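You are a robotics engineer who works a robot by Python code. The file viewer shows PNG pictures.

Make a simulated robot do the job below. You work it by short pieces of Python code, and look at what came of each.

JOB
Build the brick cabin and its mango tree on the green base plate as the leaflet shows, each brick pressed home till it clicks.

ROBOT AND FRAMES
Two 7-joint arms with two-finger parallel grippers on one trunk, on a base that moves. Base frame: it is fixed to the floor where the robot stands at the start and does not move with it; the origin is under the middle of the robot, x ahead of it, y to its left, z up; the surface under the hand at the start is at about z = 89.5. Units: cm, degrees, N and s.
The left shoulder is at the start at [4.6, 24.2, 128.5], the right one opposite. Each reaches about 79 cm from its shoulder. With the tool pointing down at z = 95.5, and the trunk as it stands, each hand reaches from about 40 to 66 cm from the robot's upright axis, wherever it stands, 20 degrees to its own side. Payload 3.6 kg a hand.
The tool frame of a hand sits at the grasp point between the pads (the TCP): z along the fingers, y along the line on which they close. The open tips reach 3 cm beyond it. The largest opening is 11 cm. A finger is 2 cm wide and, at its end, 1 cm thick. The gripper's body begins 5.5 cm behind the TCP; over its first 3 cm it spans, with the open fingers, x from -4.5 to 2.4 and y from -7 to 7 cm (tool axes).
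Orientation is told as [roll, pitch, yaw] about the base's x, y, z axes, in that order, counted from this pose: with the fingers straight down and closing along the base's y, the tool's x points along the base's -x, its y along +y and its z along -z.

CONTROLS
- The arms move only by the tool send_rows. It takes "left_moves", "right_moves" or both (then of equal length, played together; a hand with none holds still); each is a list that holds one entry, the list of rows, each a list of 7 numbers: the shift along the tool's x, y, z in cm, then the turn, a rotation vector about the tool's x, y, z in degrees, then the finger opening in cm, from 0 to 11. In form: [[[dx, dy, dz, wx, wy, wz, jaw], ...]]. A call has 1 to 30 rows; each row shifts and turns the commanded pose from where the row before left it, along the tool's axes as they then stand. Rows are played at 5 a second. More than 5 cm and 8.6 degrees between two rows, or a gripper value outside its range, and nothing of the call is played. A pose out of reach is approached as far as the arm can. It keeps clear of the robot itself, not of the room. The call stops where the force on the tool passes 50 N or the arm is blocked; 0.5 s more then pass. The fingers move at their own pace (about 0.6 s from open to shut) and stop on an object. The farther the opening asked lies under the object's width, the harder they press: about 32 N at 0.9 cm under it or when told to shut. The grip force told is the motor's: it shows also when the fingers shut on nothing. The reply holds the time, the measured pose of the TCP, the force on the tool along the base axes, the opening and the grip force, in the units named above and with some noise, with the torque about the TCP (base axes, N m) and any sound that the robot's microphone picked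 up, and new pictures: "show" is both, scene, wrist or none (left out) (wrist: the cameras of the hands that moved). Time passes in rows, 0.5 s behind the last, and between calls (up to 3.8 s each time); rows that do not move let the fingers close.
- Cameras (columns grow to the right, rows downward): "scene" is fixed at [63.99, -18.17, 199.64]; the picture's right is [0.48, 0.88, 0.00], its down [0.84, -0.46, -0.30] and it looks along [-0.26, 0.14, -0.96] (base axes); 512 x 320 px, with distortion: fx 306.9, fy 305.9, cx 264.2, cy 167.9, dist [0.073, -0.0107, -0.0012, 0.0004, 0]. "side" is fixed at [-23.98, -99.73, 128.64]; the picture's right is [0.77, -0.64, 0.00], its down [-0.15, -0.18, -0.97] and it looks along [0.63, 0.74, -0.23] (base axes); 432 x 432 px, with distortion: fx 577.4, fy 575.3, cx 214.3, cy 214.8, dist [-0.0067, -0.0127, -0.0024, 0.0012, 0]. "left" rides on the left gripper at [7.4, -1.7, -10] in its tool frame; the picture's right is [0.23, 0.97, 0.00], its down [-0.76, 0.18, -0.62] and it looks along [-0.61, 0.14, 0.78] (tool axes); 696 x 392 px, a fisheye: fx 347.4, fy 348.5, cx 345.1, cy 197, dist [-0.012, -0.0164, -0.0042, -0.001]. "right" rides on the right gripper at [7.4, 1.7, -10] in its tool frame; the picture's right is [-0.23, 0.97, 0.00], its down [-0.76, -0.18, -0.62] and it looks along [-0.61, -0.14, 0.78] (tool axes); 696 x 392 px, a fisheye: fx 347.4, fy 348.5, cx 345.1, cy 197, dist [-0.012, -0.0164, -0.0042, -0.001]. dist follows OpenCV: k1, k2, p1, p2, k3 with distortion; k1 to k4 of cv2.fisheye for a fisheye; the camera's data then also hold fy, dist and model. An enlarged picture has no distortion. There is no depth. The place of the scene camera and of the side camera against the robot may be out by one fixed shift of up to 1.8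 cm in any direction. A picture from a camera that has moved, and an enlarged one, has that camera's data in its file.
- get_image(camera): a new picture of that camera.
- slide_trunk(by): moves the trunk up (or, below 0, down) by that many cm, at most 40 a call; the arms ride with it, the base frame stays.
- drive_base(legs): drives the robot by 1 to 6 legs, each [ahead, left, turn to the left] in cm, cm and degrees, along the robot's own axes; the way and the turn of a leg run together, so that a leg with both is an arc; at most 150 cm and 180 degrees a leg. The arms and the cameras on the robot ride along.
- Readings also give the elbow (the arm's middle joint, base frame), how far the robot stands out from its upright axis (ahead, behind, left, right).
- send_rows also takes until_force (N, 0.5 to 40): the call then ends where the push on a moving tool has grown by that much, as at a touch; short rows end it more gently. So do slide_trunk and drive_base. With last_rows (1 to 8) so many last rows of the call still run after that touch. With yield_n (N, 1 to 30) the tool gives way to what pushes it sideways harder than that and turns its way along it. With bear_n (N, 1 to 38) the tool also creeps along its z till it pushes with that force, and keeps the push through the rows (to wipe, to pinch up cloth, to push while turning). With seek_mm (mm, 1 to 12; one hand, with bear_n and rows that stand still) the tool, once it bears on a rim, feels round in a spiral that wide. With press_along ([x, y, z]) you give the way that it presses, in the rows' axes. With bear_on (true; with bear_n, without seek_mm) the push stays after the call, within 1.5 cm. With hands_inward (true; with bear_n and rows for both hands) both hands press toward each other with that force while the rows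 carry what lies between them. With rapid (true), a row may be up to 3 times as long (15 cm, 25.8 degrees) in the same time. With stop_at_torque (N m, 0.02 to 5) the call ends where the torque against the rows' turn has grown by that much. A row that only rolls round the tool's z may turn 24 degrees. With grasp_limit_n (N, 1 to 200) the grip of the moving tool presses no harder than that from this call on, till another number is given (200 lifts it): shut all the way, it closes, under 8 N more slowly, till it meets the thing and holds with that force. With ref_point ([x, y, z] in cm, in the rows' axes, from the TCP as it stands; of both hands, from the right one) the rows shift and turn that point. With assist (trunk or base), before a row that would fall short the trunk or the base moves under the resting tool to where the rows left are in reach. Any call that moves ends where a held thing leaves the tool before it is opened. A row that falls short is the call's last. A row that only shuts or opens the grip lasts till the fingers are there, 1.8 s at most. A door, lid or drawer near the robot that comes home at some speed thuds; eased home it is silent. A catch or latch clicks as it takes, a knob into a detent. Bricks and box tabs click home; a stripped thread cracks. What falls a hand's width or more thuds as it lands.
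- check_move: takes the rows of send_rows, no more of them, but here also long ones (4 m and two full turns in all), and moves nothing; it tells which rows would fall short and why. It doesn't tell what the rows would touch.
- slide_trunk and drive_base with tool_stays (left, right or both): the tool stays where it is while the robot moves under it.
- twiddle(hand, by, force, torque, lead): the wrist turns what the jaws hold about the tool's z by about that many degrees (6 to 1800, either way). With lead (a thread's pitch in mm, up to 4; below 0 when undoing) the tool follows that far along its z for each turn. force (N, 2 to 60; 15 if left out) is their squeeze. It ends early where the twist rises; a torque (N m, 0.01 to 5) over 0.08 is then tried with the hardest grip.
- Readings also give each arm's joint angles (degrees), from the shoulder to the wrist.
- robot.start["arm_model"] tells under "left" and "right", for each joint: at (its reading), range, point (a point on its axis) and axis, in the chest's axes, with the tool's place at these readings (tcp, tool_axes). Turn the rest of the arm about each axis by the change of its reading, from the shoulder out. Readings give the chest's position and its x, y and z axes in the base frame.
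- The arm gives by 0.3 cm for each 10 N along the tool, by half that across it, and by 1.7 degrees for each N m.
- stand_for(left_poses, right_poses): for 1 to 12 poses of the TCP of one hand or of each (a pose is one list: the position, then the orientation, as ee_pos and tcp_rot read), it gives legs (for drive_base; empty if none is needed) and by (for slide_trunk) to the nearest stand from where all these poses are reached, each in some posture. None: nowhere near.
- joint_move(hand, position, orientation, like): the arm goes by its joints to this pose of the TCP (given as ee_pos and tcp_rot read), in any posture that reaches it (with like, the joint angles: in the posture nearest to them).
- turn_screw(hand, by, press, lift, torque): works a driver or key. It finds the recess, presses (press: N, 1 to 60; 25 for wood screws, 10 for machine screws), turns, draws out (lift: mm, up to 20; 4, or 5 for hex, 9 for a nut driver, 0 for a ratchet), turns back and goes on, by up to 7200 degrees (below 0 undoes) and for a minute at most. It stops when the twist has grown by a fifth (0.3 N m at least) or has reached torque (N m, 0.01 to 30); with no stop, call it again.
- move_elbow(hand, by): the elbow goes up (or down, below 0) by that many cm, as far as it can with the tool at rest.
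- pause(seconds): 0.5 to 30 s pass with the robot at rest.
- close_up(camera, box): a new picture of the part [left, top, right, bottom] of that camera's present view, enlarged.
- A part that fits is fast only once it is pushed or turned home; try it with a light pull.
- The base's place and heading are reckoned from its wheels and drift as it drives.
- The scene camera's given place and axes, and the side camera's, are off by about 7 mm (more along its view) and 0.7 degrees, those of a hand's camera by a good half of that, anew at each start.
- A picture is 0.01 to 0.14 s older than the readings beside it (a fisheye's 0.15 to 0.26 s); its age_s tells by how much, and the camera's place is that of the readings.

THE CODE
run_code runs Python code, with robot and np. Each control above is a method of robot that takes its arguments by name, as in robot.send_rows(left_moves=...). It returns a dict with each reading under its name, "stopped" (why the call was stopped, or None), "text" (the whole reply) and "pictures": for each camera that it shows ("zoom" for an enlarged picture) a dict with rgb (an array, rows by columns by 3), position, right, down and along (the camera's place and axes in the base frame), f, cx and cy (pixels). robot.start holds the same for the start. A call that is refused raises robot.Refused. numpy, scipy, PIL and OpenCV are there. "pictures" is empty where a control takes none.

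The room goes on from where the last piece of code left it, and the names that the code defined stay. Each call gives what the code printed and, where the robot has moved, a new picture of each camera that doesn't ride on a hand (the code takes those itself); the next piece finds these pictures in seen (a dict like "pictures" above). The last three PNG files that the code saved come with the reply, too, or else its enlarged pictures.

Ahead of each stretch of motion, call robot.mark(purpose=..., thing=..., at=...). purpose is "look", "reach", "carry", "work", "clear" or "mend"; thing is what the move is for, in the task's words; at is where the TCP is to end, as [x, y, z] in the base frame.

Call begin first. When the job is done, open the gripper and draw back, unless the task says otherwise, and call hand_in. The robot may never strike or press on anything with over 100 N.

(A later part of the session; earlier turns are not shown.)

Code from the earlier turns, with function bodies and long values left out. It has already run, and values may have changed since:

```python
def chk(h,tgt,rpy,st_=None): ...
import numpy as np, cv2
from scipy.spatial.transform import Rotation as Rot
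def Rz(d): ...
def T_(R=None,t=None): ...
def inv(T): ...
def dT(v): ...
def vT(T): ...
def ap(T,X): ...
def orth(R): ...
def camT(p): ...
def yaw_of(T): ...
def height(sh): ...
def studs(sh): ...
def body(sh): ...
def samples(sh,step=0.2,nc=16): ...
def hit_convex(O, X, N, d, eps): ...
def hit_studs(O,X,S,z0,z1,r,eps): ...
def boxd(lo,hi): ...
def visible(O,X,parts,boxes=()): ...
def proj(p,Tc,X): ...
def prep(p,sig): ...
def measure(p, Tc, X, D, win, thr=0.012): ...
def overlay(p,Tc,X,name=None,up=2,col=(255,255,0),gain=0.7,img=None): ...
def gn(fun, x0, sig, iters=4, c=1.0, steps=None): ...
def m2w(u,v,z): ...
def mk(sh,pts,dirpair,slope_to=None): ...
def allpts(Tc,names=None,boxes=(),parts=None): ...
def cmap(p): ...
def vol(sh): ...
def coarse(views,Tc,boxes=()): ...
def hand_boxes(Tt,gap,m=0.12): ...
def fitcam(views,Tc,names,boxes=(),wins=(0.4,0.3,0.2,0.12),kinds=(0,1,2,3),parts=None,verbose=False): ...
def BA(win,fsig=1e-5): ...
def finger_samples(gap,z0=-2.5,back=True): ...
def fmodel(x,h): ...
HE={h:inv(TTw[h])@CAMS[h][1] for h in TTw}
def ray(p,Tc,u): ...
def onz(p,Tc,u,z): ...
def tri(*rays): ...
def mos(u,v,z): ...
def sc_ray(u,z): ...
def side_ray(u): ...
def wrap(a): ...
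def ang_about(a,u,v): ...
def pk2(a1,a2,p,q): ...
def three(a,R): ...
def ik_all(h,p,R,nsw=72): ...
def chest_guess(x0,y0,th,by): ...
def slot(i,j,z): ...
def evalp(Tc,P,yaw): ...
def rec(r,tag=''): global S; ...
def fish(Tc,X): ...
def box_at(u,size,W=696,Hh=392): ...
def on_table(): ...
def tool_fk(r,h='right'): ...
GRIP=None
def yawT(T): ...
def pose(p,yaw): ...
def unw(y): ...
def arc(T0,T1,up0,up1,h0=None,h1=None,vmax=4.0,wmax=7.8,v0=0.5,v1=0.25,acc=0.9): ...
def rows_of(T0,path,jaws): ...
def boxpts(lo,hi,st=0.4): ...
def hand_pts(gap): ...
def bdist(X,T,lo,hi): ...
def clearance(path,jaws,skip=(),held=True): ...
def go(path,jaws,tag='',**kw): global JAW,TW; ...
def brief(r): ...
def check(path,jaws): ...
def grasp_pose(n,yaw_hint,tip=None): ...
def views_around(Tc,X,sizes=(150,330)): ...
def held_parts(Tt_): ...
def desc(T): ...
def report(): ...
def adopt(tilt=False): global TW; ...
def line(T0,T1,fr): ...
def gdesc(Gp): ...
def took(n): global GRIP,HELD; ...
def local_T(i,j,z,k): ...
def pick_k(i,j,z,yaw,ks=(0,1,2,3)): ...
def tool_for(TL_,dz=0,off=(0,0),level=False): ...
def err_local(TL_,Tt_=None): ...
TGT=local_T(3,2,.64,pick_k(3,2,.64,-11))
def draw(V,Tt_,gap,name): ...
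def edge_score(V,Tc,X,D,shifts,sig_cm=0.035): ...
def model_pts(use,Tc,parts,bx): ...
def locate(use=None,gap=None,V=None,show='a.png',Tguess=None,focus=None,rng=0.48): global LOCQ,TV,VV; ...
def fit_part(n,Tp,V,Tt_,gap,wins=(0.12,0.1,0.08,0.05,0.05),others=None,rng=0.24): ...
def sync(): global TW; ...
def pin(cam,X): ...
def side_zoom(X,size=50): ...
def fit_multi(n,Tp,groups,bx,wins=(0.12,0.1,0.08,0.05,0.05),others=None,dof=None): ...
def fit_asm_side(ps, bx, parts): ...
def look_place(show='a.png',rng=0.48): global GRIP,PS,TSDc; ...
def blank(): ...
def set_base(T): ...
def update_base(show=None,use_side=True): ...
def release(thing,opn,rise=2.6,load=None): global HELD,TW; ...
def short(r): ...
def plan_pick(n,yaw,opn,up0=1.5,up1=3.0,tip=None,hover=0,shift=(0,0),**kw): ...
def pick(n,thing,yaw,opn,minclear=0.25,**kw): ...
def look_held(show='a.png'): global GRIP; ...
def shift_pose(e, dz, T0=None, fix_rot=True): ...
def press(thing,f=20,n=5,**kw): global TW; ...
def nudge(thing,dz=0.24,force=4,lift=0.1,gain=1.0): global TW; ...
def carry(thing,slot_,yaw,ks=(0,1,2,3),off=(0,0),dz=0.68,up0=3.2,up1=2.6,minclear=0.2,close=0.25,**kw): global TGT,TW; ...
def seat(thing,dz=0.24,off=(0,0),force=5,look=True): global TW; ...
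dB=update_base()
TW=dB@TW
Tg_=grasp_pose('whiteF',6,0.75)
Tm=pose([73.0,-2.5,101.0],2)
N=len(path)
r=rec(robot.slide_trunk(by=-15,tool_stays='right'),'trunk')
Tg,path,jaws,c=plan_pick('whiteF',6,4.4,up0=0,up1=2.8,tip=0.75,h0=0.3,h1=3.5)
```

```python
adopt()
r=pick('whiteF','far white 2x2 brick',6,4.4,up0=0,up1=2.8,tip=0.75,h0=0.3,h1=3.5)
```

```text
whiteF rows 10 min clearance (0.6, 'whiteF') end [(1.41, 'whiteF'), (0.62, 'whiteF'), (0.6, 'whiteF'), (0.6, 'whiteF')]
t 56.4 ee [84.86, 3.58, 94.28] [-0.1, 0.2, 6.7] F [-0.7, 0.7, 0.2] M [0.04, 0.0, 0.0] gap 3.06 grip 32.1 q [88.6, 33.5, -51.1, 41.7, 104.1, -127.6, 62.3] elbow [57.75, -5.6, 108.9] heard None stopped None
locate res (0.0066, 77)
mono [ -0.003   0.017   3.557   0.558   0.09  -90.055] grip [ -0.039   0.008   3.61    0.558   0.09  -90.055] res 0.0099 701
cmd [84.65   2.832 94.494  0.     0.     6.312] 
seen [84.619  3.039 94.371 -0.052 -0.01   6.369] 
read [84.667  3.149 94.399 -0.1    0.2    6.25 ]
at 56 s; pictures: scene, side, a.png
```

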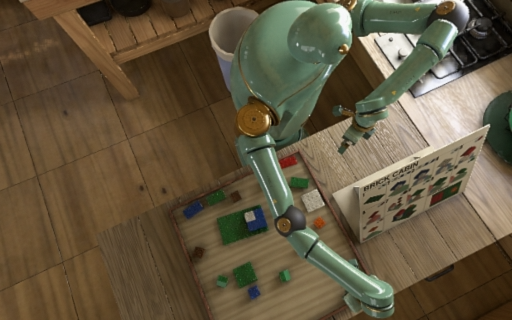

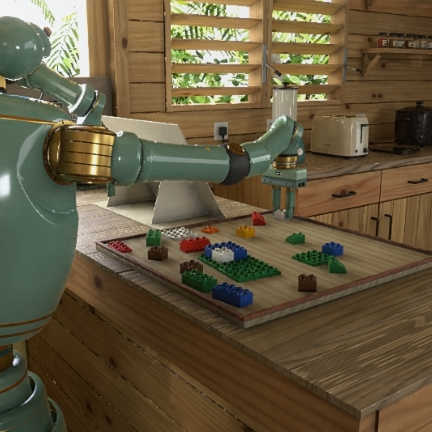

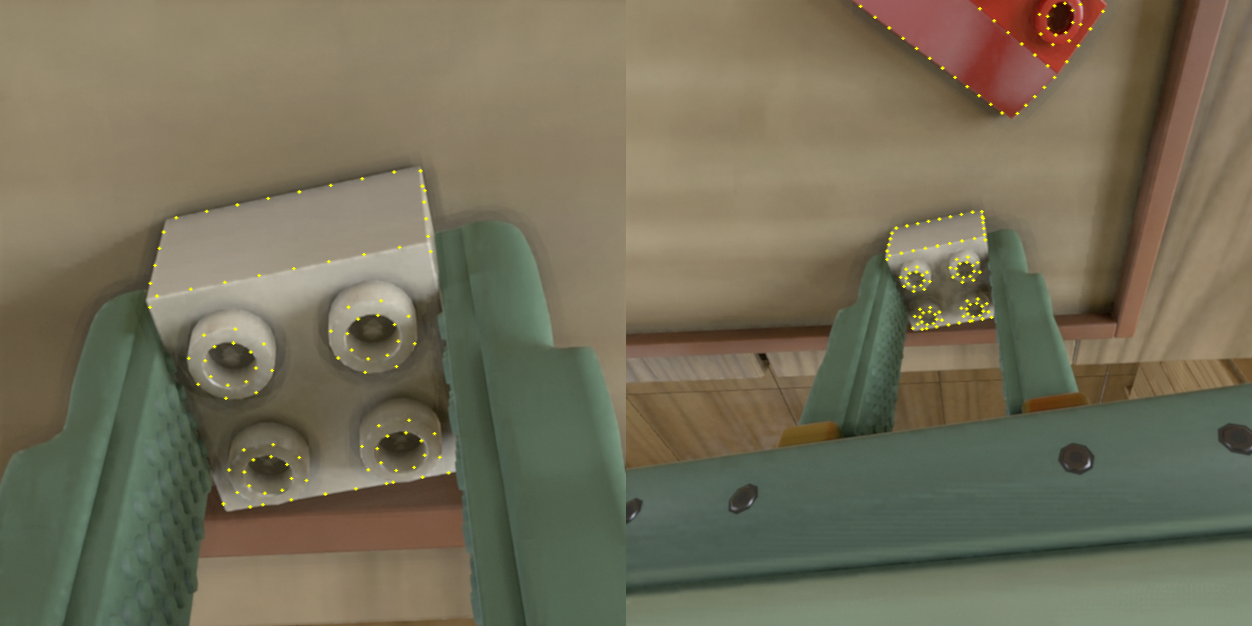

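```python
adopt()
Tm=pose([73.0,-3.5,101.5],0)
path=arc(TW,Tm,2.8,0.0,h0=3.5,h1=0.3,v1=1.0); cl=clearance(path,3.1); print(cl); assert min(cl)[0]>0.8
t=robot.check_move(right_moves=[rows_of(TW,path,0)])['text']; assert 'every row is in reach' in t,t
robot.mark(purpose='carry',thing='far white 2x2 brick',at=(slot(3,2,2.56)+[0,0,3.6]).round(1).tolist())
r=go(path,0.0,'whiteF in'); short(r)
r=rec(robot.slide_trunk(by=15,tool_stays='right'),'trunk'); short(r); print(r['left_ee_pos'],r['chest position'],r['trunk travel left (down, up)'])
dB=update_base()
locate(V=views_around(TW@HE['right'],np.array([68,-6,92.]),(250,392)),show=None); report()
r=carry('far white 2x2 brick',(3,2,2.56),-11,up0=0,up1=1.5,h0=0.5,h1=4)
```

```text
[(0.92, 'rimF'), (1.67, 'rimF'), (3.45, 'redF'), (3.97, 'redF'), (4.43, 'redF'), (4.78, 'redF'), (5.23, 'redF'), (5.58, 'redF'), (5.91, 'redF')]
t 58.6 ee [73.24, -2.97, 101.53] [-0.4, 0.2, 0.7] F [0.6, 1.0, -0.8] M [-0.02, -0.03, -0.02] gap 3.06 grip 32.0 q [89.8, 63.6, -60.2, 89.0, 138.7, -141.1, 99.5] elbow [51.95, -20.35, 111.26] heard None stopped None
t 61.4 ee [73.27, -3.11, 101.39] [0.0, -0.1, 0.6] F [-0.5, -0.3, -0.6] M [0.01, 0.03, 0.0] gap 3.06 grip 31.7 q [63.4, 54.3, -54.7, 75.9, 109.3, -115.8, 75.7] elbow [48.58, -18.32, 119.28] heard None stopped None
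[42.4, 28.19, 116.78] [11.9, 18.29, 128.21] [-39.8, 36.5]
base moved [ 0.004 -0.012  0.12 ] res 0.0228 3774
locate res (0.0133, 1395)
cmd [ 73.   -3.5 101.5   0.    0.    0. ] 
seen [ 72.969  -3.558 101.492  -0.301  -0.13    0.15 ] 
read [ 73.025  -3.45  101.509  -0.     -0.1     0.15 ]
rows 13 to [ 48.125 -15.016  97.611   0.      0.    -10.904] clear [6.3, 5.6, 5.2, 5.35, 5.98, 5.62, 4.34, 3.99, 3.51, 2.82, 1.7, 0.73, 0.24] (0.24, 'whiteN')
t 64.6 ee [48.52, -14.6, 97.61] [0.0, 0.1, -10.4] F [1.2, -0.2, -0.4] M [0.03, 0.0, 0.0] gap 3.06 grip 32.3 q [39.2, 104.6, -69.2, 131.2, 94.4, -66.9, 84.4] elbow [32.52, -32.94, 132.8] heard None stopped None
locate res (0.0087, 1800)
mono [-0.164 -0.074  0.933  0.347  0.322  0.028] side shift [-0.018 -0.001] [(0.0107, 654), (0.0066, 214)] 
grip [ -0.024   0.008   3.596  -0.008   0.02  -90.096]  ERR(i,j,z,rx,ry,rz) [-0.149 -0.057  0.881 -0.074  0.166  0.033]
cmd [ 48.125 -15.016  97.611   0.      0.    -10.904] 
seen [ 48.115 -14.872  97.798   0.146   0.066 -10.83 ] 
read [ 48.185 -14.745  97.729   0.      0.1   -10.85 ]
at 65 s; pictures: scene, side, a.png
```

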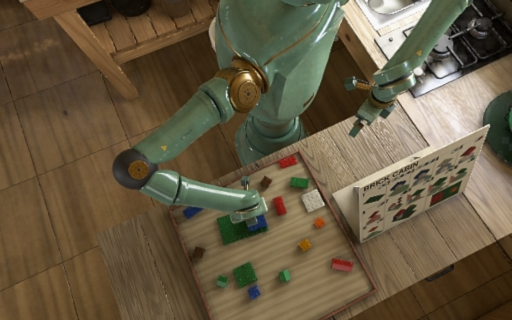

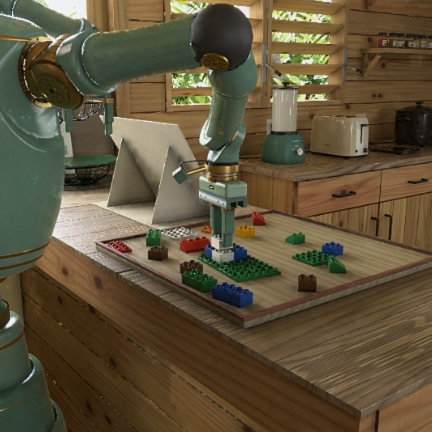

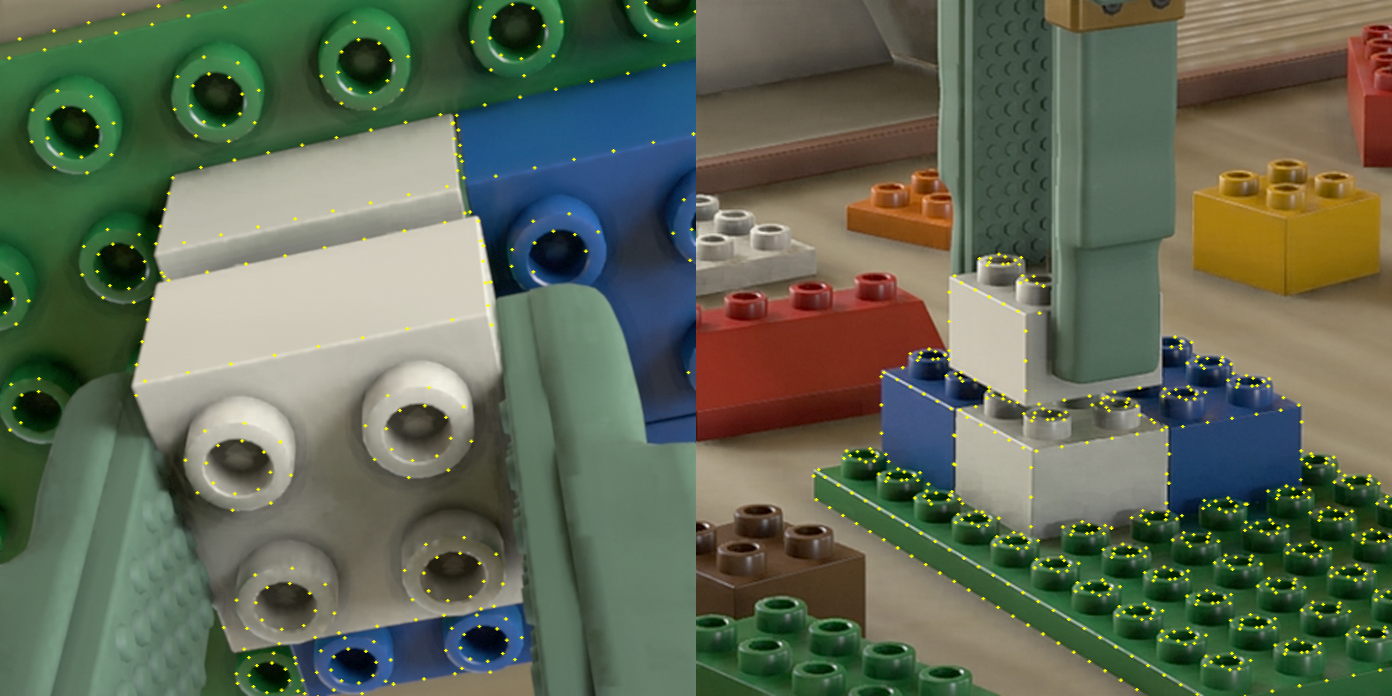

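```python
def started():
    e=err_local(TGT); return max(abs(e[0]),abs(e[1]))<0.05 and e[2]<0.385
def home(thing,f=20,n=5):
    r=seat(thing)
    if not started(): r=nudge(thing)
    if not started(): print('NOT STARTED'); return False
    r=press(thing,f=f,n=n); ok=r.get('heard')=='click' and abs(err_local(TGT)[2])<0.07; print('HOME',ok); return ok
ok=home('far white 2x2 brick')
```

```text
t 66.1 ee [48.65, -14.82, 97.13] [0.1, 0.0, -10.4] F [0.2, 2.0, 2.5] M [0.01, 0.02, -0.01] gap 3.06 grip 31.9 q [38.8, 104.2, -69.9, 130.5, 93.4, -65.8, 83.8] elbow [33.11, -32.89, 132.96] heard None stopped None
locate res (0.008, 1759)
mono [-0.008  0.009  0.403  0.437  0.357  0.048] side shift [-0.013  0.004] [(0.0112, 657), (0.006, 215)] 
grip [ -0.032   0.002   3.606   0.005  -0.116 -90.195]  ERR(i,j,z,rx,ry,rz) [ 0.011  0.031  0.347  0.006  0.153 -0.021]
cmd [ 48.142 -15.029  97.157   0.      0.    -10.863] 
seen [ 48.158 -15.044  97.274   0.269  -0.002 -10.785] 
read [ 48.313 -14.966  97.249   0.1     0.    -10.85 ]
t 67.5 ee [48.64, -14.72, 96.69] [0.0, 0.0, -10.4] F [-0.4, -0.6, 21.9] M [0.04, 0.17, 0.0] gap 3.06 grip 32.5 q [38.4, 103.6, -70.2, 129.9, 92.8, -65.4, 83.8] elbow [32.95, -32.65, 132.41] heard click stopped None
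locate res (0.0078, 1707)
mono [-0.004 -0.011  0.053  0.356  0.218 -0.03 ] side shift [-0.016  0.003] [(0.0113, 625), (0.0113, 215)] 
grip [ -0.03    0.      3.593   0.231  -0.27  -90.203]  ERR(i,j,z,rx,ry,rz) [ 0.011  0.007  0.015  0.208 -0.057 -0.05 ]
HOME True
at 67 s; pictures: scene, side, a.png
```

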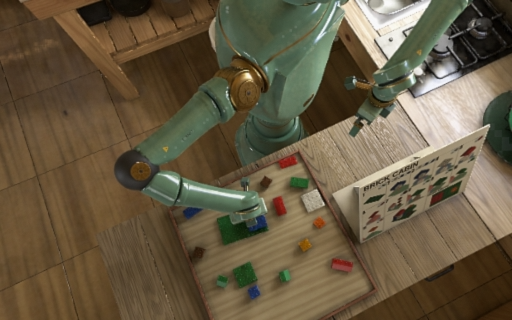

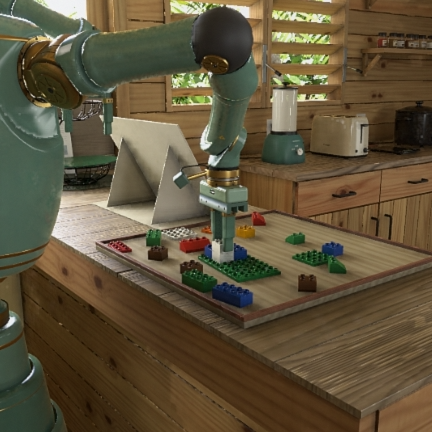

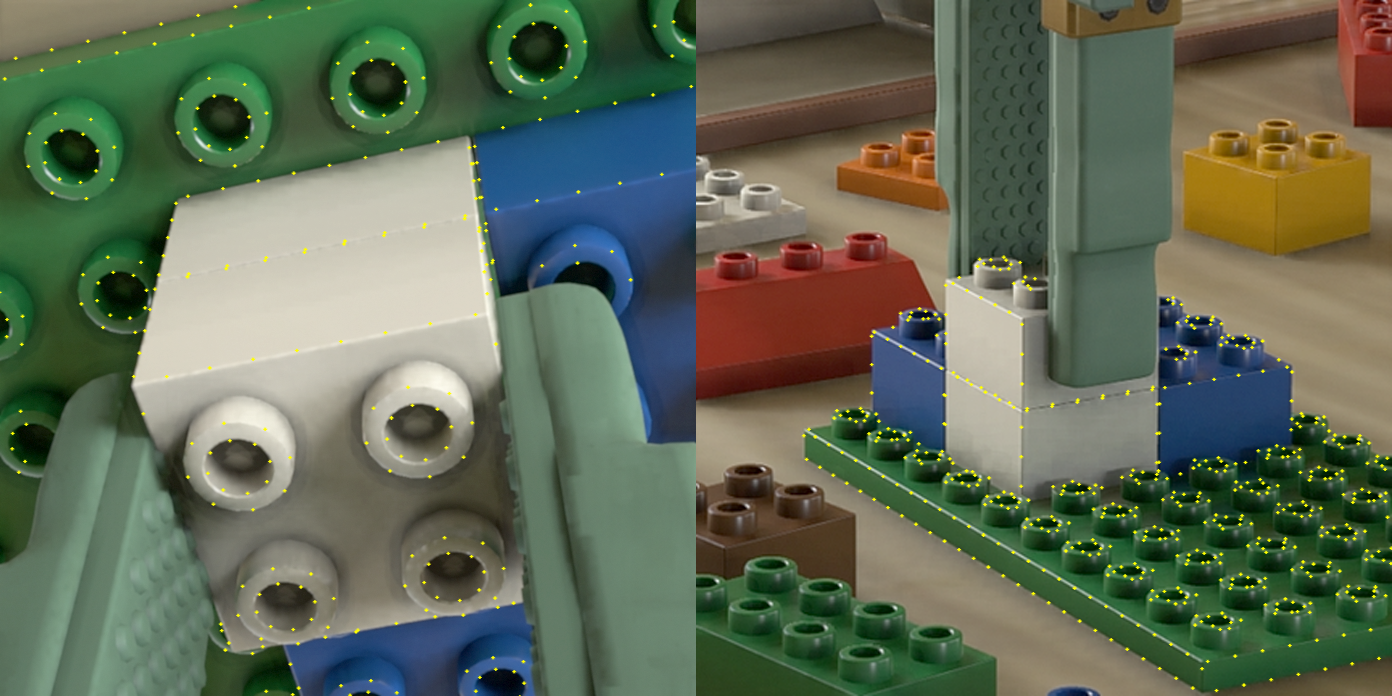

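```python
r=release('far white 2x2 brick',4.4); dB=update_base(); TW=dB@TW
r=pick('blueA','blue 2x2 brick',-2,4.4,tip=0.75)
assert 2.9<S['right_finger_gap']<3.25 and abs(GRIP[0,3])<0.3
r=carry('blue 2x2 brick',(3,4,2.56),-11,off=(0,0.35))
```

```text
t 69.6 ee [48.68, -14.69, 99.33] [0.1, 0.1, -10.4] F [0.1, 0.2, -0.7] M [0.01, -0.02, 0.01] gap 4.46 grip 0.1 q [39.3, 106.7, -66.9, 132.2, 98.0, -68.1, 83.2] elbow [32.15, -32.89, 134.07] heard None stopped None
base moved [-0.022  0.039 -0.073] res 0.019 3271
blueA rows 13 min clearance (0.6, 'blueA') end [(1.82, 'blueA'), (0.72, 'blueA'), (0.6, 'blueA'), (0.6, 'blueA')]
t 73.7 ee [70.49, -25.0, 94.49] [-0.2, 0.3, -1.6] F [-0.1, 1.4, 0.6] M [-0.03, 0.01, 0.01] gap 3.02 grip 31.7 q [45.2, 71.7, -50.1, 63.0, 108.3, -92.2, 38.6] elbow [42.49, -26.45, 120.42] heard None stopped None
locate res (0.0086, 690)
mono [ -0.093   0.011   3.724   0.32    0.421 -89.642] grip [ -0.111   0.006   3.75    0.32    0.421 -89.642] res 0.0086 655
cmd [ 70.025 -25.221  94.494   0.      0.     -1.803] 
seen [ 69.97  -25.304  94.512  -0.38    0.179  -2.123] 
read [ 70.073 -25.317  94.609  -0.2     0.3    -2.05 ]
rows 14 to [ 51.328 -15.613  97.752   0.      0.    -11.39 ] clear [1.2, 2.26, 4.28, 6.12, 7.12, 7.51, 6.26, 4.71, 2.68, 0.99, 0.35, 0.35] (0.35, 'whiteF')
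t 77.0 ee [51.67, -15.3, 97.43] [-0.3, 0.2, -10.8] F [0.2, 0.4, -0.5] M [-0.04, 0.03, 0.03] gap 3.02 grip 32.1 q [34.6, 101.1, -62.1, 123.9, 99.2, -69.4, 80.5] elbow [34.31, -32.27, 131.94] heard None stopped None
locate res (0.0097, 2063)
mono [ 0.038  0.137  0.513 -0.199  0.269  0.106] side shift [-0.014 -0.002] [(0.0102, 554), (0.0138, 172)] 
grip [ -0.088   0.025   3.694   0.5     0.47  -89.772]  ERR(i,j,z,rx,ry,rz) [ 0.033  0.129  0.541  0.233  0.138 -0.002]
cmd [ 51.328 -15.613  97.752   0.      0.    -11.39 ] 
seen [ 51.403 -15.659  97.557  -0.334   0.266 -11.261] 
read [ 51.33  -15.47   97.549  -0.3     0.2   -11.25 ]
at 77 s; pictures: scene, side, a.png
```

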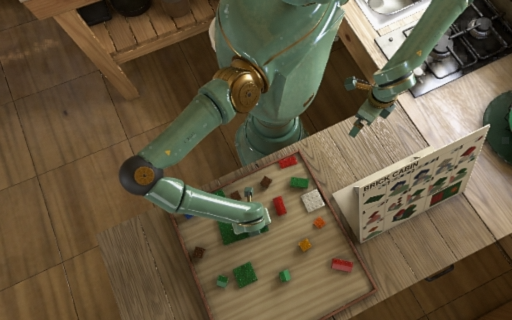

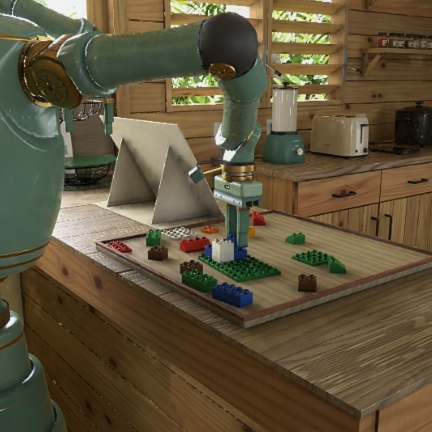

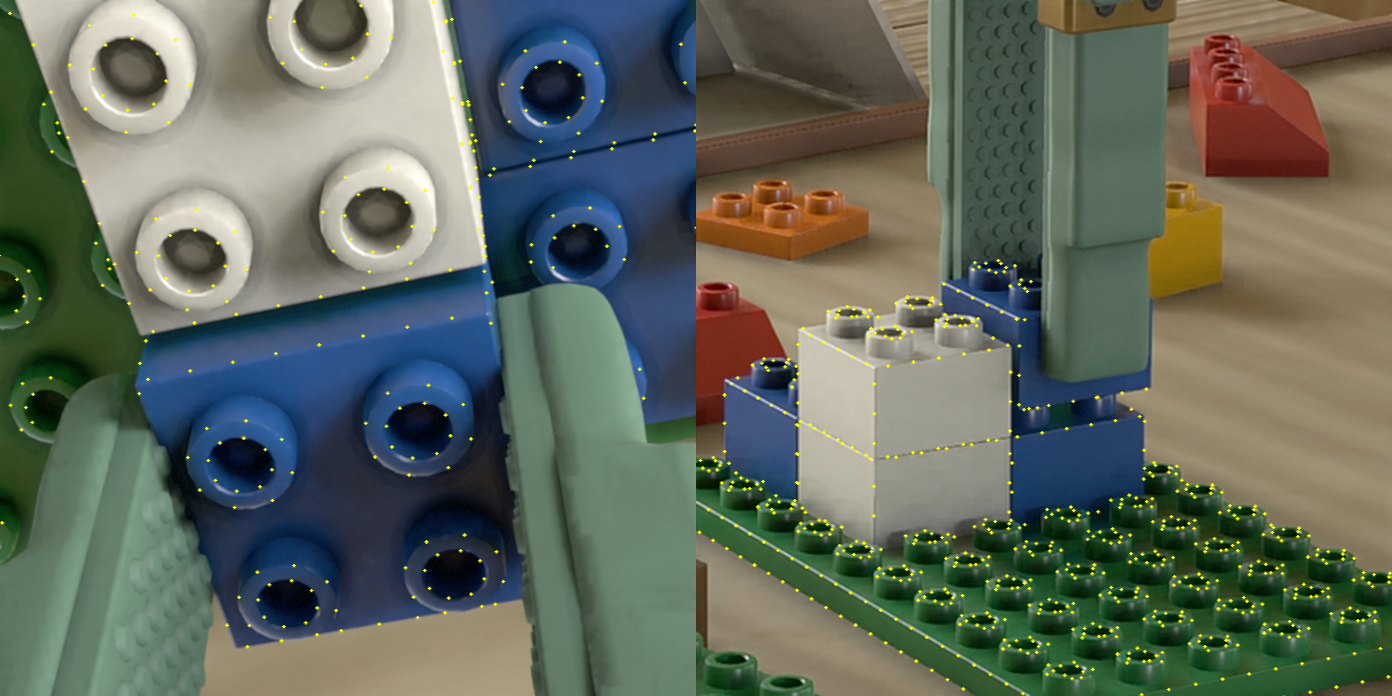

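```python
ok=home('blue 2x2 brick')
```

```text
t 78.6 ee [51.44, -15.35, 97.16] [-0.3, 0.2, -10.8] F [-0.4, 0.3, 1.3] M [0.03, 0.04, 0.0] gap 3.02 grip 31.8 q [34.3, 101.1, -62.4, 124.3, 98.5, -68.9, 80.9] elbow [34.18, -32.5, 132.17] heard None stopped None
locate res (0.0089, 2045)
mono [-0.005 -0.021  0.348 -0.197 -0.025 -0.076] side shift [ 0.114 -0.029] [(0.0095, 565), (0.0112, 167)] 
grip [ -0.079   0.005   3.695   0.383  -0.018 -90.277]  ERR(i,j,z,rx,ry,rz) [ 0.008 -0.009  0.34   0.084 -0.37  -0.451]
cmd [ 51.282 -15.602  97.256   0.      0.    -11.259] 
seen [ 51.286 -15.59   97.357  -0.35    0.299 -11.208] 
read [ 51.099 -15.518  97.279  -0.3     0.2   -11.25 ]
t 79.8 ee [51.57, -15.3, 96.95] [-0.3, 0.1, -10.8] F [-1.2, -3.2, 19.5] M [-0.02, 0.13, 0.03] gap 3.02 grip 32.2 q [33.9, 100.6, -62.6, 123.7, 97.8, -68.5, 80.8] elbow [34.23, -32.28, 131.56] heard click stopped None
locate res (0.0089, 1985)
mono [-0.007 -0.031  0.029 -0.055 -0.184 -0.043] side shift [ 0.106 -0.03 ] [(0.0119, 554), (0.0144, 148)] 
grip [ -0.053   0.022   3.699  -0.444   0.564 -90.008]  ERR(i,j,z,rx,ry,rz) [-0.009 -0.025 -0.011 -0.652  0.168 -0.157]
HOME True
at 80 s; pictures: scene, side, a.png
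```

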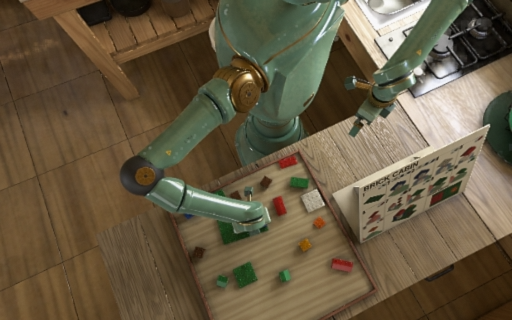

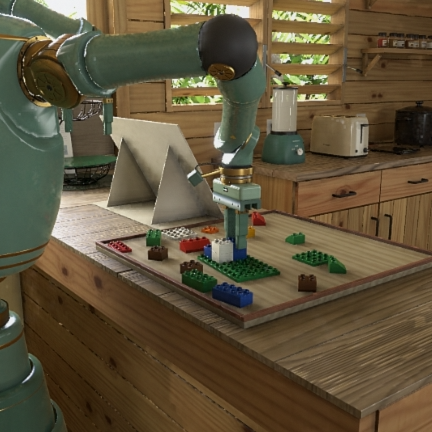

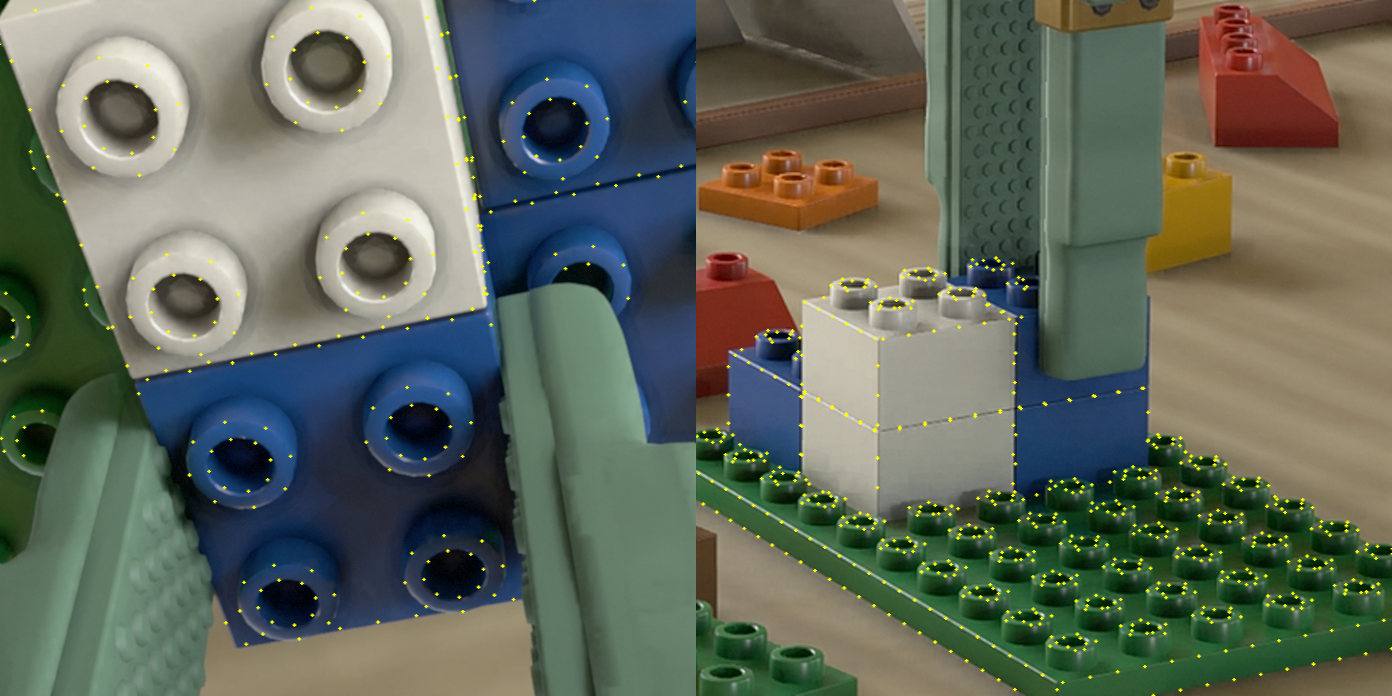

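```python
r=release('blue 2x2 brick',4.4); dB=update_base(); TW=dB@TW
r=pick('blue4B','blue 2x4 brick',6.6,7.5,tip=0.75)
assert 6.1<S['right_finger_gap']<6.45 and abs(GRIP[0,3])<0.3
r=carry('blue 2x4 brick',(1,3,2.56),79,ks=(1,3),off=(-0.35,0),dz=0.75,up0=3.5)
```

```text
t 81.8 ee [51.55, -15.33, 99.32] [-0.3, 0.0, -10.7] F [0.5, 0.3, -0.2] M [0.01, -0.03, 0.03] gap 4.43 grip 0.1 q [34.9, 103.5, -60.0, 125.8, 102.1, -70.9, 80.5] elbow [33.48, -32.31, 132.93] heard None stopped None
base moved [ 0.009 -0.121 -0.188] res 0.0207 2759
blue4B rows 13 min clearance (0.55, 'blue4B') end [(1.58, 'blue4B'), (0.62, 'blue4B'), (0.55, 'blue4B'), (0.55, 'blue4B')]
t 85.9 ee [36.97, -30.92, 94.3] [-0.1, 0.0, 7.4] F [-0.7, -0.3, 1.1] M [0.01, 0.04, -0.02] gap 6.24 grip 31.6 q [56.2, 125.8, -110.4, 121.7, 91.7, -40.4, 21.7] elbow [20.71, -33.62, 137.12] heard None stopped None
locate res (0.0061, 254)
mono [  0.012   0.019   3.641   0.126   0.354 -89.971] grip [ -0.017   0.011   3.683   0.126   0.354 -89.971] res 0.0088 1193
cmd [ 36.435 -31.113  94.494   0.      0.      6.644] 
seen [ 36.484 -31.148  94.445  -0.187   0.311   6.759] 
read [ 36.507 -30.974  94.419  -0.1     0.      6.95 ]
rows 17 to [ 50.319 -12.089  97.755   0.      0.     78.751] clear [1.12, 2.03, 3.56, 4.58, 5.4, 5.94, 6.47, 4.98, 3.82, 3.49, 3.03, 2.19, 1.01, 0.35, 0.35] (0.35, 'blueA')
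t 90.0 ee [50.69, -11.91, 97.45] [0.0, 0.2, 79.3] F [-0.7, -0.1, -0.2] M [0.0, 0.0, -0.02] gap 6.24 grip 31.6 q [41.5, 97.2, -66.4, 128.9, 96.7, -75.8, 0.8] elbow [34.74, -32.15, 130.05] heard None stopped None
locate res (0.0087, 1248)
mono [-0.029 -0.029  0.58  -0.411  0.17  -0.106] side shift [-0.     0.006] [(0.0098, 1008), (0.0148, 471)] 
grip [  0.012   0.021   3.626   0.215   0.098 -90.169]  ERR(i,j,z,rx,ry,rz) [-0.016 -0.024  0.595 -0.129  0.016 -0.242]
cmd [ 50.319 -12.089  97.755   0.      0.     78.751] 
seen [ 50.301 -12.116  97.542   0.032   0.199  78.707] 
read [ 50.376 -12.072  97.569   0.      0.2    78.85 ]
at 90 s; pictures: scene, side, a.png
```

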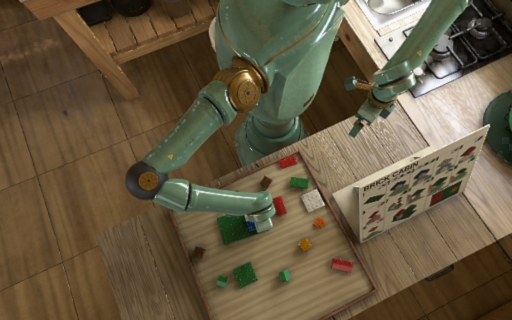

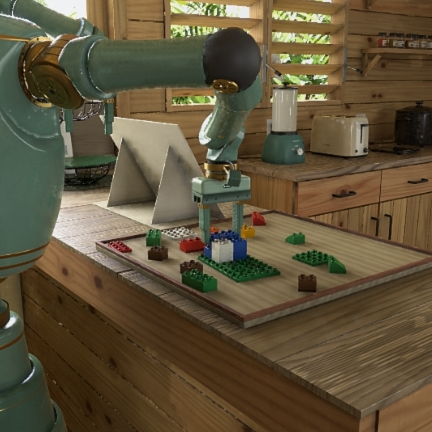

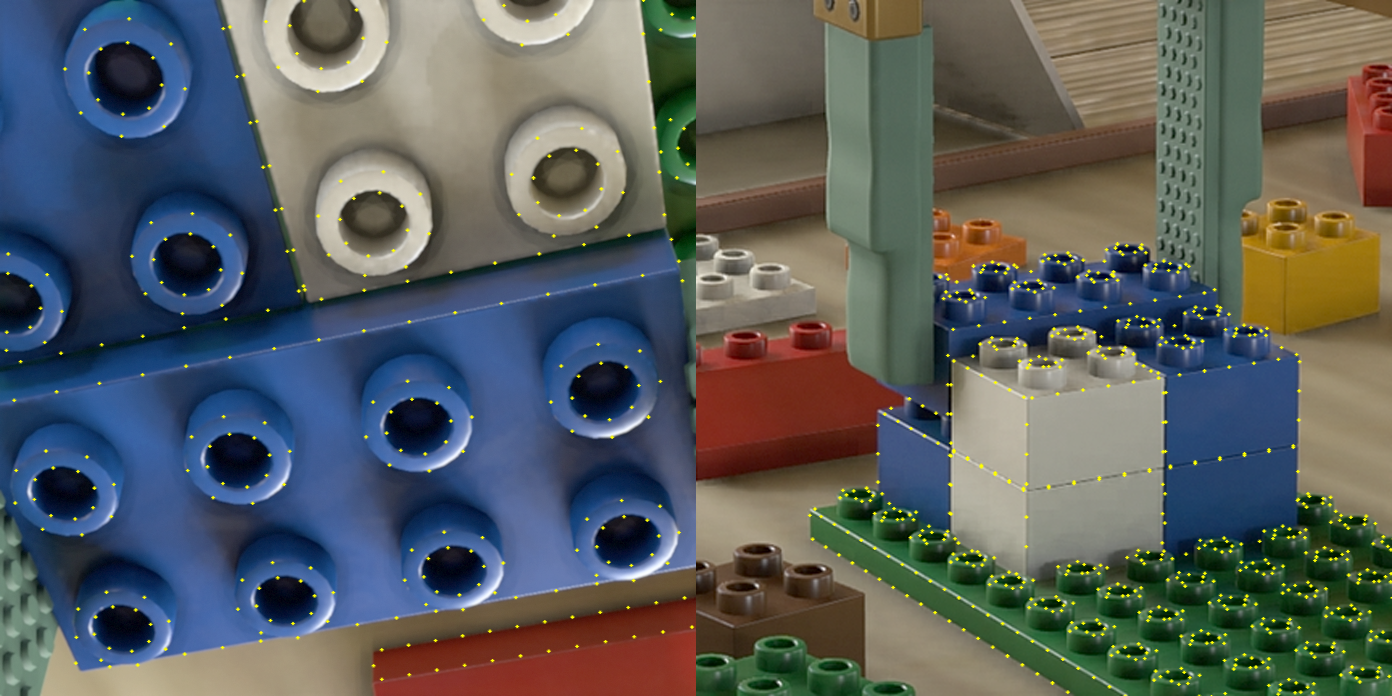

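```python
ok=home('blue 2x4 brick',f=26)
```

```text
t 91.6 ee [50.66, -12.0, 97.29] [0.0, 0.1, 79.2] F [0.4, 0.6, 2.7] M [0.04, 0.02, 0.02] gap 6.24 grip 32.2 q [41.3, 97.0, -66.7, 128.6, 96.1, -75.1, 0.6] elbow [35.21, -32.26, 129.96] heard None stopped None
locate res (0.0089, 1257)
mono [-0.01  -0.017  0.35  -0.436  0.329  0.108] side shift [-0.007  0.002] [(0.0088, 994), (0.0142, 470)] 
grip [  0.009   0.018   3.631   0.351   0.118 -90.051]  ERR(i,j,z,rx,ry,rz) [-0.004 -0.006  0.352 -0.121  0.239 -0.011]
cmd [ 50.321 -12.136  97.187   0.      0.     78.949] 
seen [ 50.309 -12.138  97.304   0.003   0.113  78.82 ] 
read [ 50.345 -12.162  97.409   0.      0.1    78.75 ]
t 92.8 ee [50.58, -11.88, 96.92] [-0.2, 0.2, 79.3] F [-1.7, -1.3, 24.5] M [-0.01, 0.05, -0.03] gap 6.24 grip 32.3 q [40.8, 96.4, -66.8, 128.0, 95.3, -74.8, 0.7] elbow [35.4, -32.17, 129.38] heard click stopped None
locate res (0.0087, 1254)
mono [-0.018 -0.011  0.023 -0.117  0.251  0.107] side shift [-0.013 -0.005] [(0.0084, 988), (0.0146, 421)] 
grip [ -0.019   0.013   3.666   0.431   0.227 -89.965]  ERR(i,j,z,rx,ry,rz) [-0.031 -0.001  0.002 -0.001  0.263  0.096]
HOME True
at 93 s; pictures: scene, side, a.png
```

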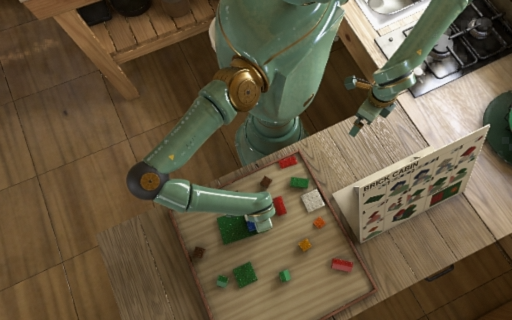

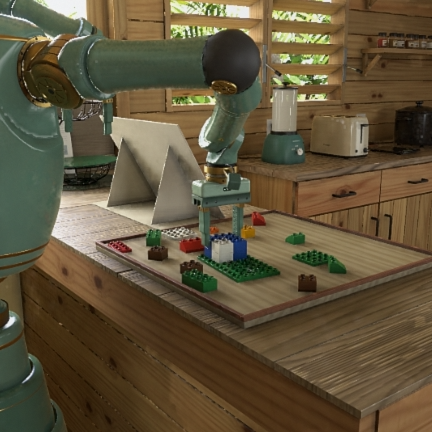

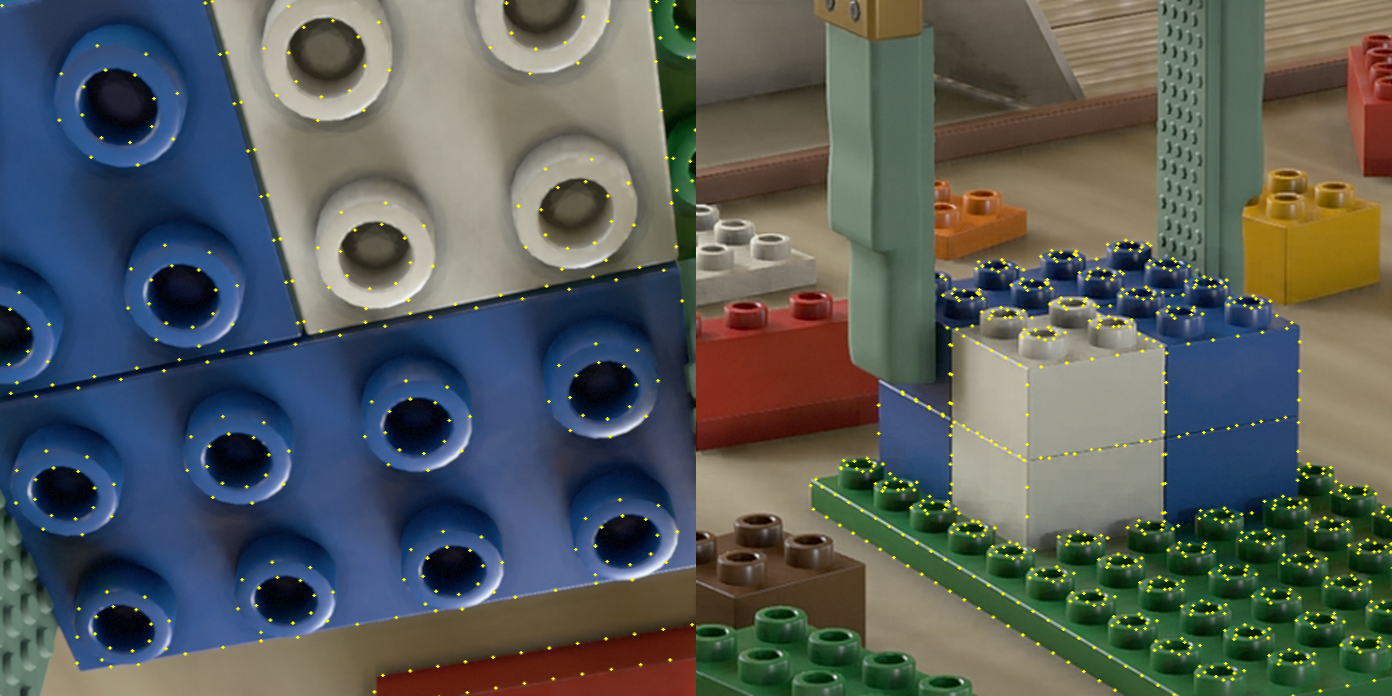

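```python
r=release('blue 2x4 brick',7.5); dB=update_base(); TW=dB@TW
Tg_,path,jaws,c=plan_pick('wplate',85,6.85,tip=0.1,hover=2.8,up0=1.0,up1=3.8); assert c>0.3
print('at grasp',clearance([Tg_],6.85,skip=('wplate',)))
t=robot.check_move(right_moves=[rows_of(TW,path+[Tg_],jaws+[6.85])])['text']; assert 'every row is in reach' in t,t
robot.mark(purpose='reach',thing='white 4x4 plate',at=Tg_[:3,3].round(1).tolist())
r=go(path+[path[-1]]*2,jaws+[6.85]*2,'hover wplate'); short(r)
locate(V=views_around(TW@HE['right'],np.array([51.5,7.2,91.5]),(200,392))); report()
```

```text
t 94.8 ee [50.61, -11.92, 99.41] [-0.2, 0.2, 79.3] F [0.5, 0.0, -0.4] M [0.0, -0.01, -0.01] gap 7.55 grip 0.1 q [42.1, 99.2, -63.9, 130.5, 100.1, -77.9, 0.9] elbow [34.41, -32.4, 130.73] heard None stopped None
base moved [ 0.006  0.071 -0.076] res 0.0211 4324
wplate rows 12 min clearance (0.84, 'green4A') end [(2.9, 'leaflet'), (2.05, 'green4A'), (1.2, 'green4A'), (0.84, 'green4A')]
at grasp [(0.2, 'green4A')]
t 97.7 ee [53.8, 7.53, 96.43] [-0.1, 0.3, 85.5] F [0.0, -0.7, 0.4] M [-0.01, 0.0, -0.01] gap 6.89 grip 0.1 q [48.2, 55.6, -59.8, 120.0, 102.0, -114.9, 31.8] elbow [45.88, -20.24, 114.96] heard None stopped None
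locate res (0.0075, 1982)
cmd [53.761  7.146 96.644  0.     0.    84.884] 
seen [53.576  7.273 96.411 -0.171  0.449 85.107] 
read [53.639  7.343 96.549 -0.1    0.3   85.05 ]
at 98 s; pictures: scene, side, a.png
```

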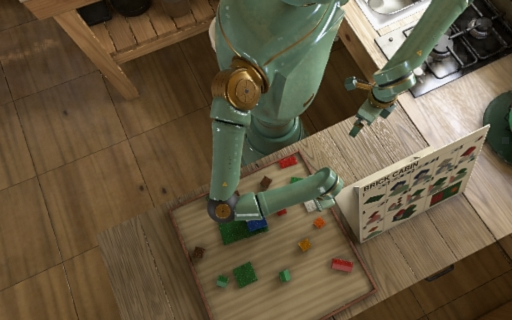

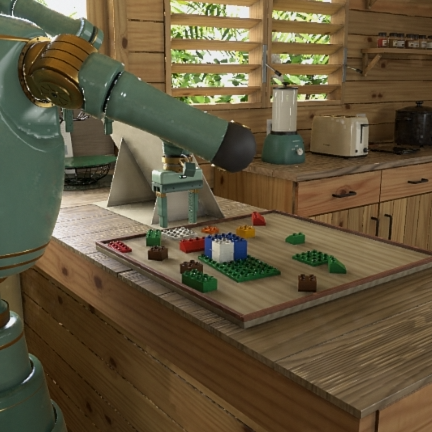

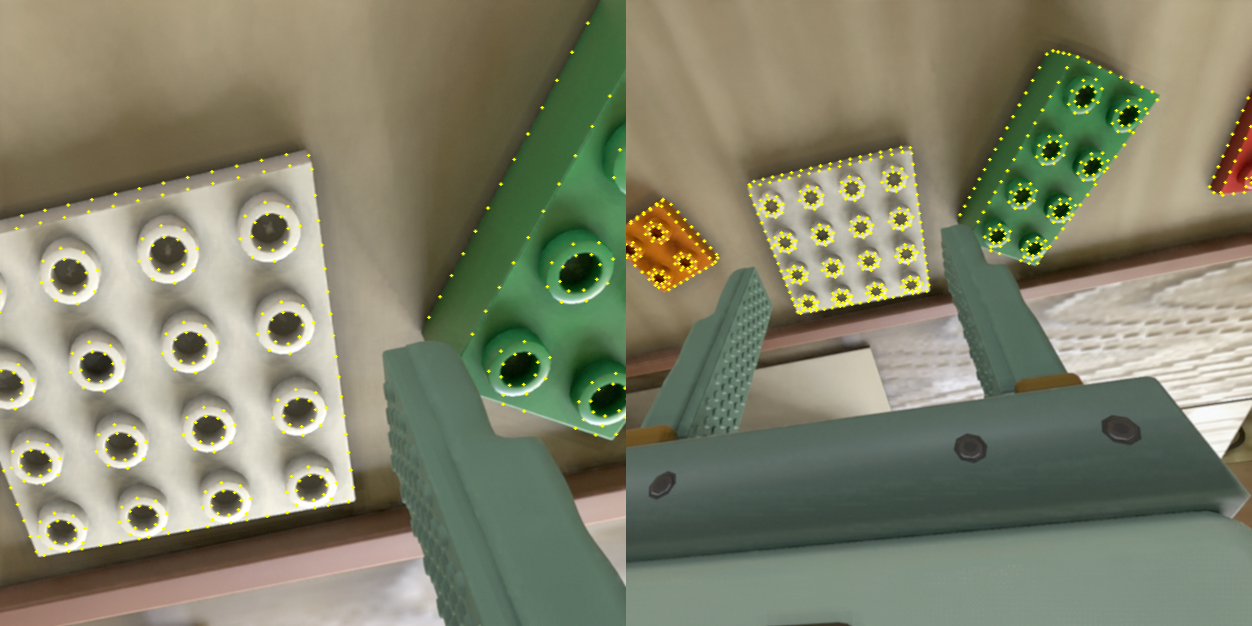

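```python
def descend_close(n,Tg,opn,force=10,tilt=0.6):
    global TW
    adopt(); rv=Rot.from_matrix(TV[:3,:3]@TW[:3,:3].T).as_rotvec(); TW[:3,:3]=Rot.from_rotvec(rv*tilt).as_matrix()@TW[:3,:3]
    H_=TW[2,3]-Tg[2,3]; zs=[H_-0.15]+list(np.arange(H_-0.6,0.25,-0.48))+[0.1,0,0]
    path=[T_(None,[0,0,z])@Tg for z in zs]
    r=go(path+[Tg]*4,[opn]*len(path)+[0.0]*4,'grasp '+n,until_force=force); short(r); return r
r=descend_close('wplate',Tg_,6.85)
if not r['stopped']: took('wplate'); look_held(); report()
else: locate(); report()
```

```text
t 100.6 ee [54.04, 7.49, 93.74] [0.1, -0.2, 85.2] F [-0.6, -0.3, 1.6] M [-0.02, 0.02, 0.0] gap 6.28 grip 31.4 q [44.6, 54.7, -59.6, 117.2, 96.7, -110.7, 27.8] elbow [44.86, -20.42, 113.66] heard None stopped None
locate res (0.0089, 459)
mono [  -0.033    0.011    3.025    0.066    0.039 -179.873] grip [  -0.039    0.01     3.035    0.066    0.039 -179.873] res 0.0079 2047
cmd [53.761  7.146 93.844  0.     0.    84.884] 
seen [53.817  7.106 93.796 -0.109 -0.031 84.678] 
read [53.878  7.301 93.859  0.1   -0.2   84.75 ]
at 101 s; pictures: scene, side, a.png
```

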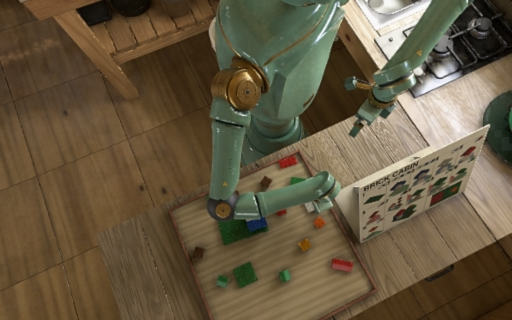

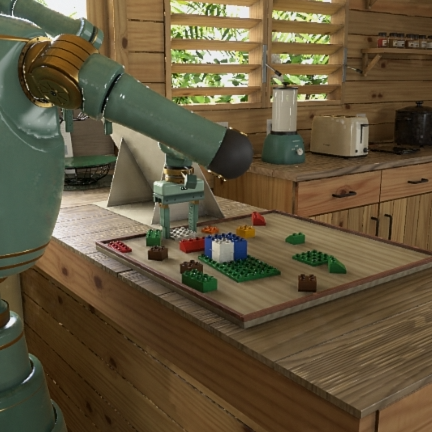

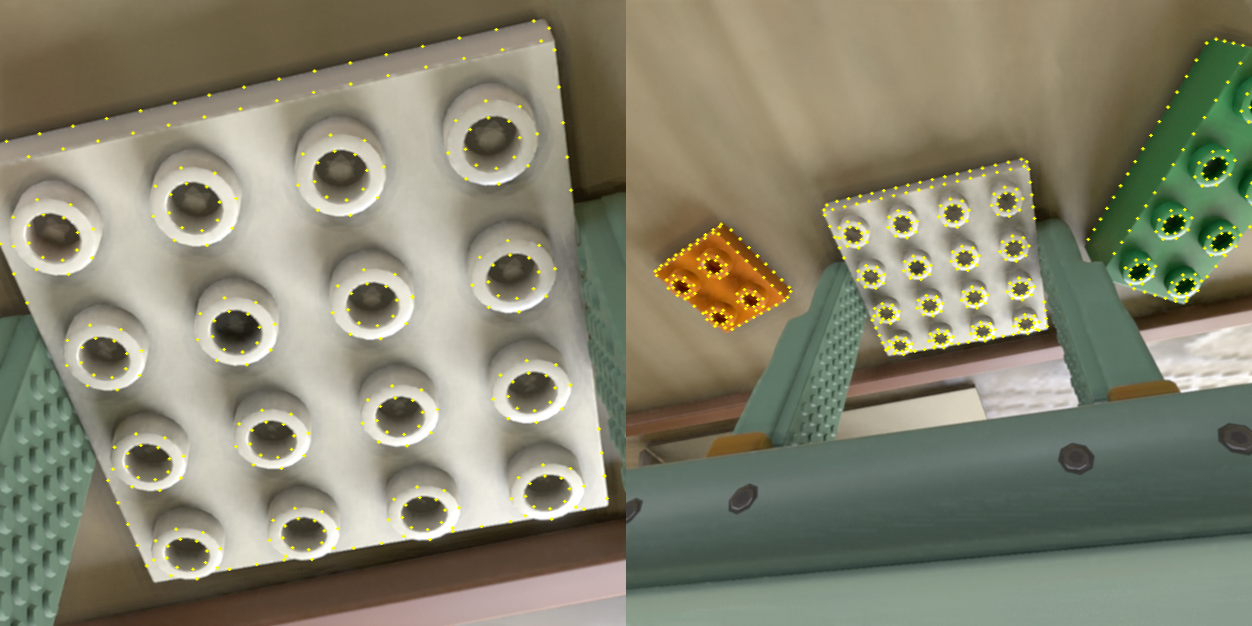

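```python
r=carry('white 4x4 plate',(2,3,4.48),79,dz=0.8,up0=3.0,up1=1.2)
```

```text
rows 13 to [ 50.059 -13.786  99.076   0.      0.     78.576] clear [0.54, 0.85, 2.75, 5.02, 6.06, 6.4, 4.54, 4.05, 3.6, 2.87, 1.79, 0.84, 0.37] (0.37, 'blue4B')
t 103.7 ee [50.33, -13.66, 98.87] [0.2, -0.2, 79.2] F [-0.4, -0.3, -0.7] M [0.04, -0.02, -0.01] gap 6.28 grip 32.1 q [38.6, 102.3, -63.7, 129.3, 99.4, -72.1, -4.5] elbow [33.27, -32.29, 132.35] heard None stopped None
locate res (0.0091, 983)
mono [ 0.196 -0.026  0.831 -0.106  0.427  0.205] side shift [-0.001  0.014] [(0.0117, 1878), (0.0094, 869)] 
grip [  -0.068    0.011    3.084   -0.034   -0.116 -179.845]  ERR(i,j,z,rx,ry,rz) [ 0.159 -0.021  0.77  -0.054  0.292  0.205]
cmd [ 50.059 -13.786  99.076   0.      0.     78.576] 
seen [ 50.001 -13.988  99.095   0.021  -0.408  78.753] 
read [ 50.002 -13.819  98.989   0.2    -0.2    78.75 ]
at 104 s; pictures: scene, side, a.png
```

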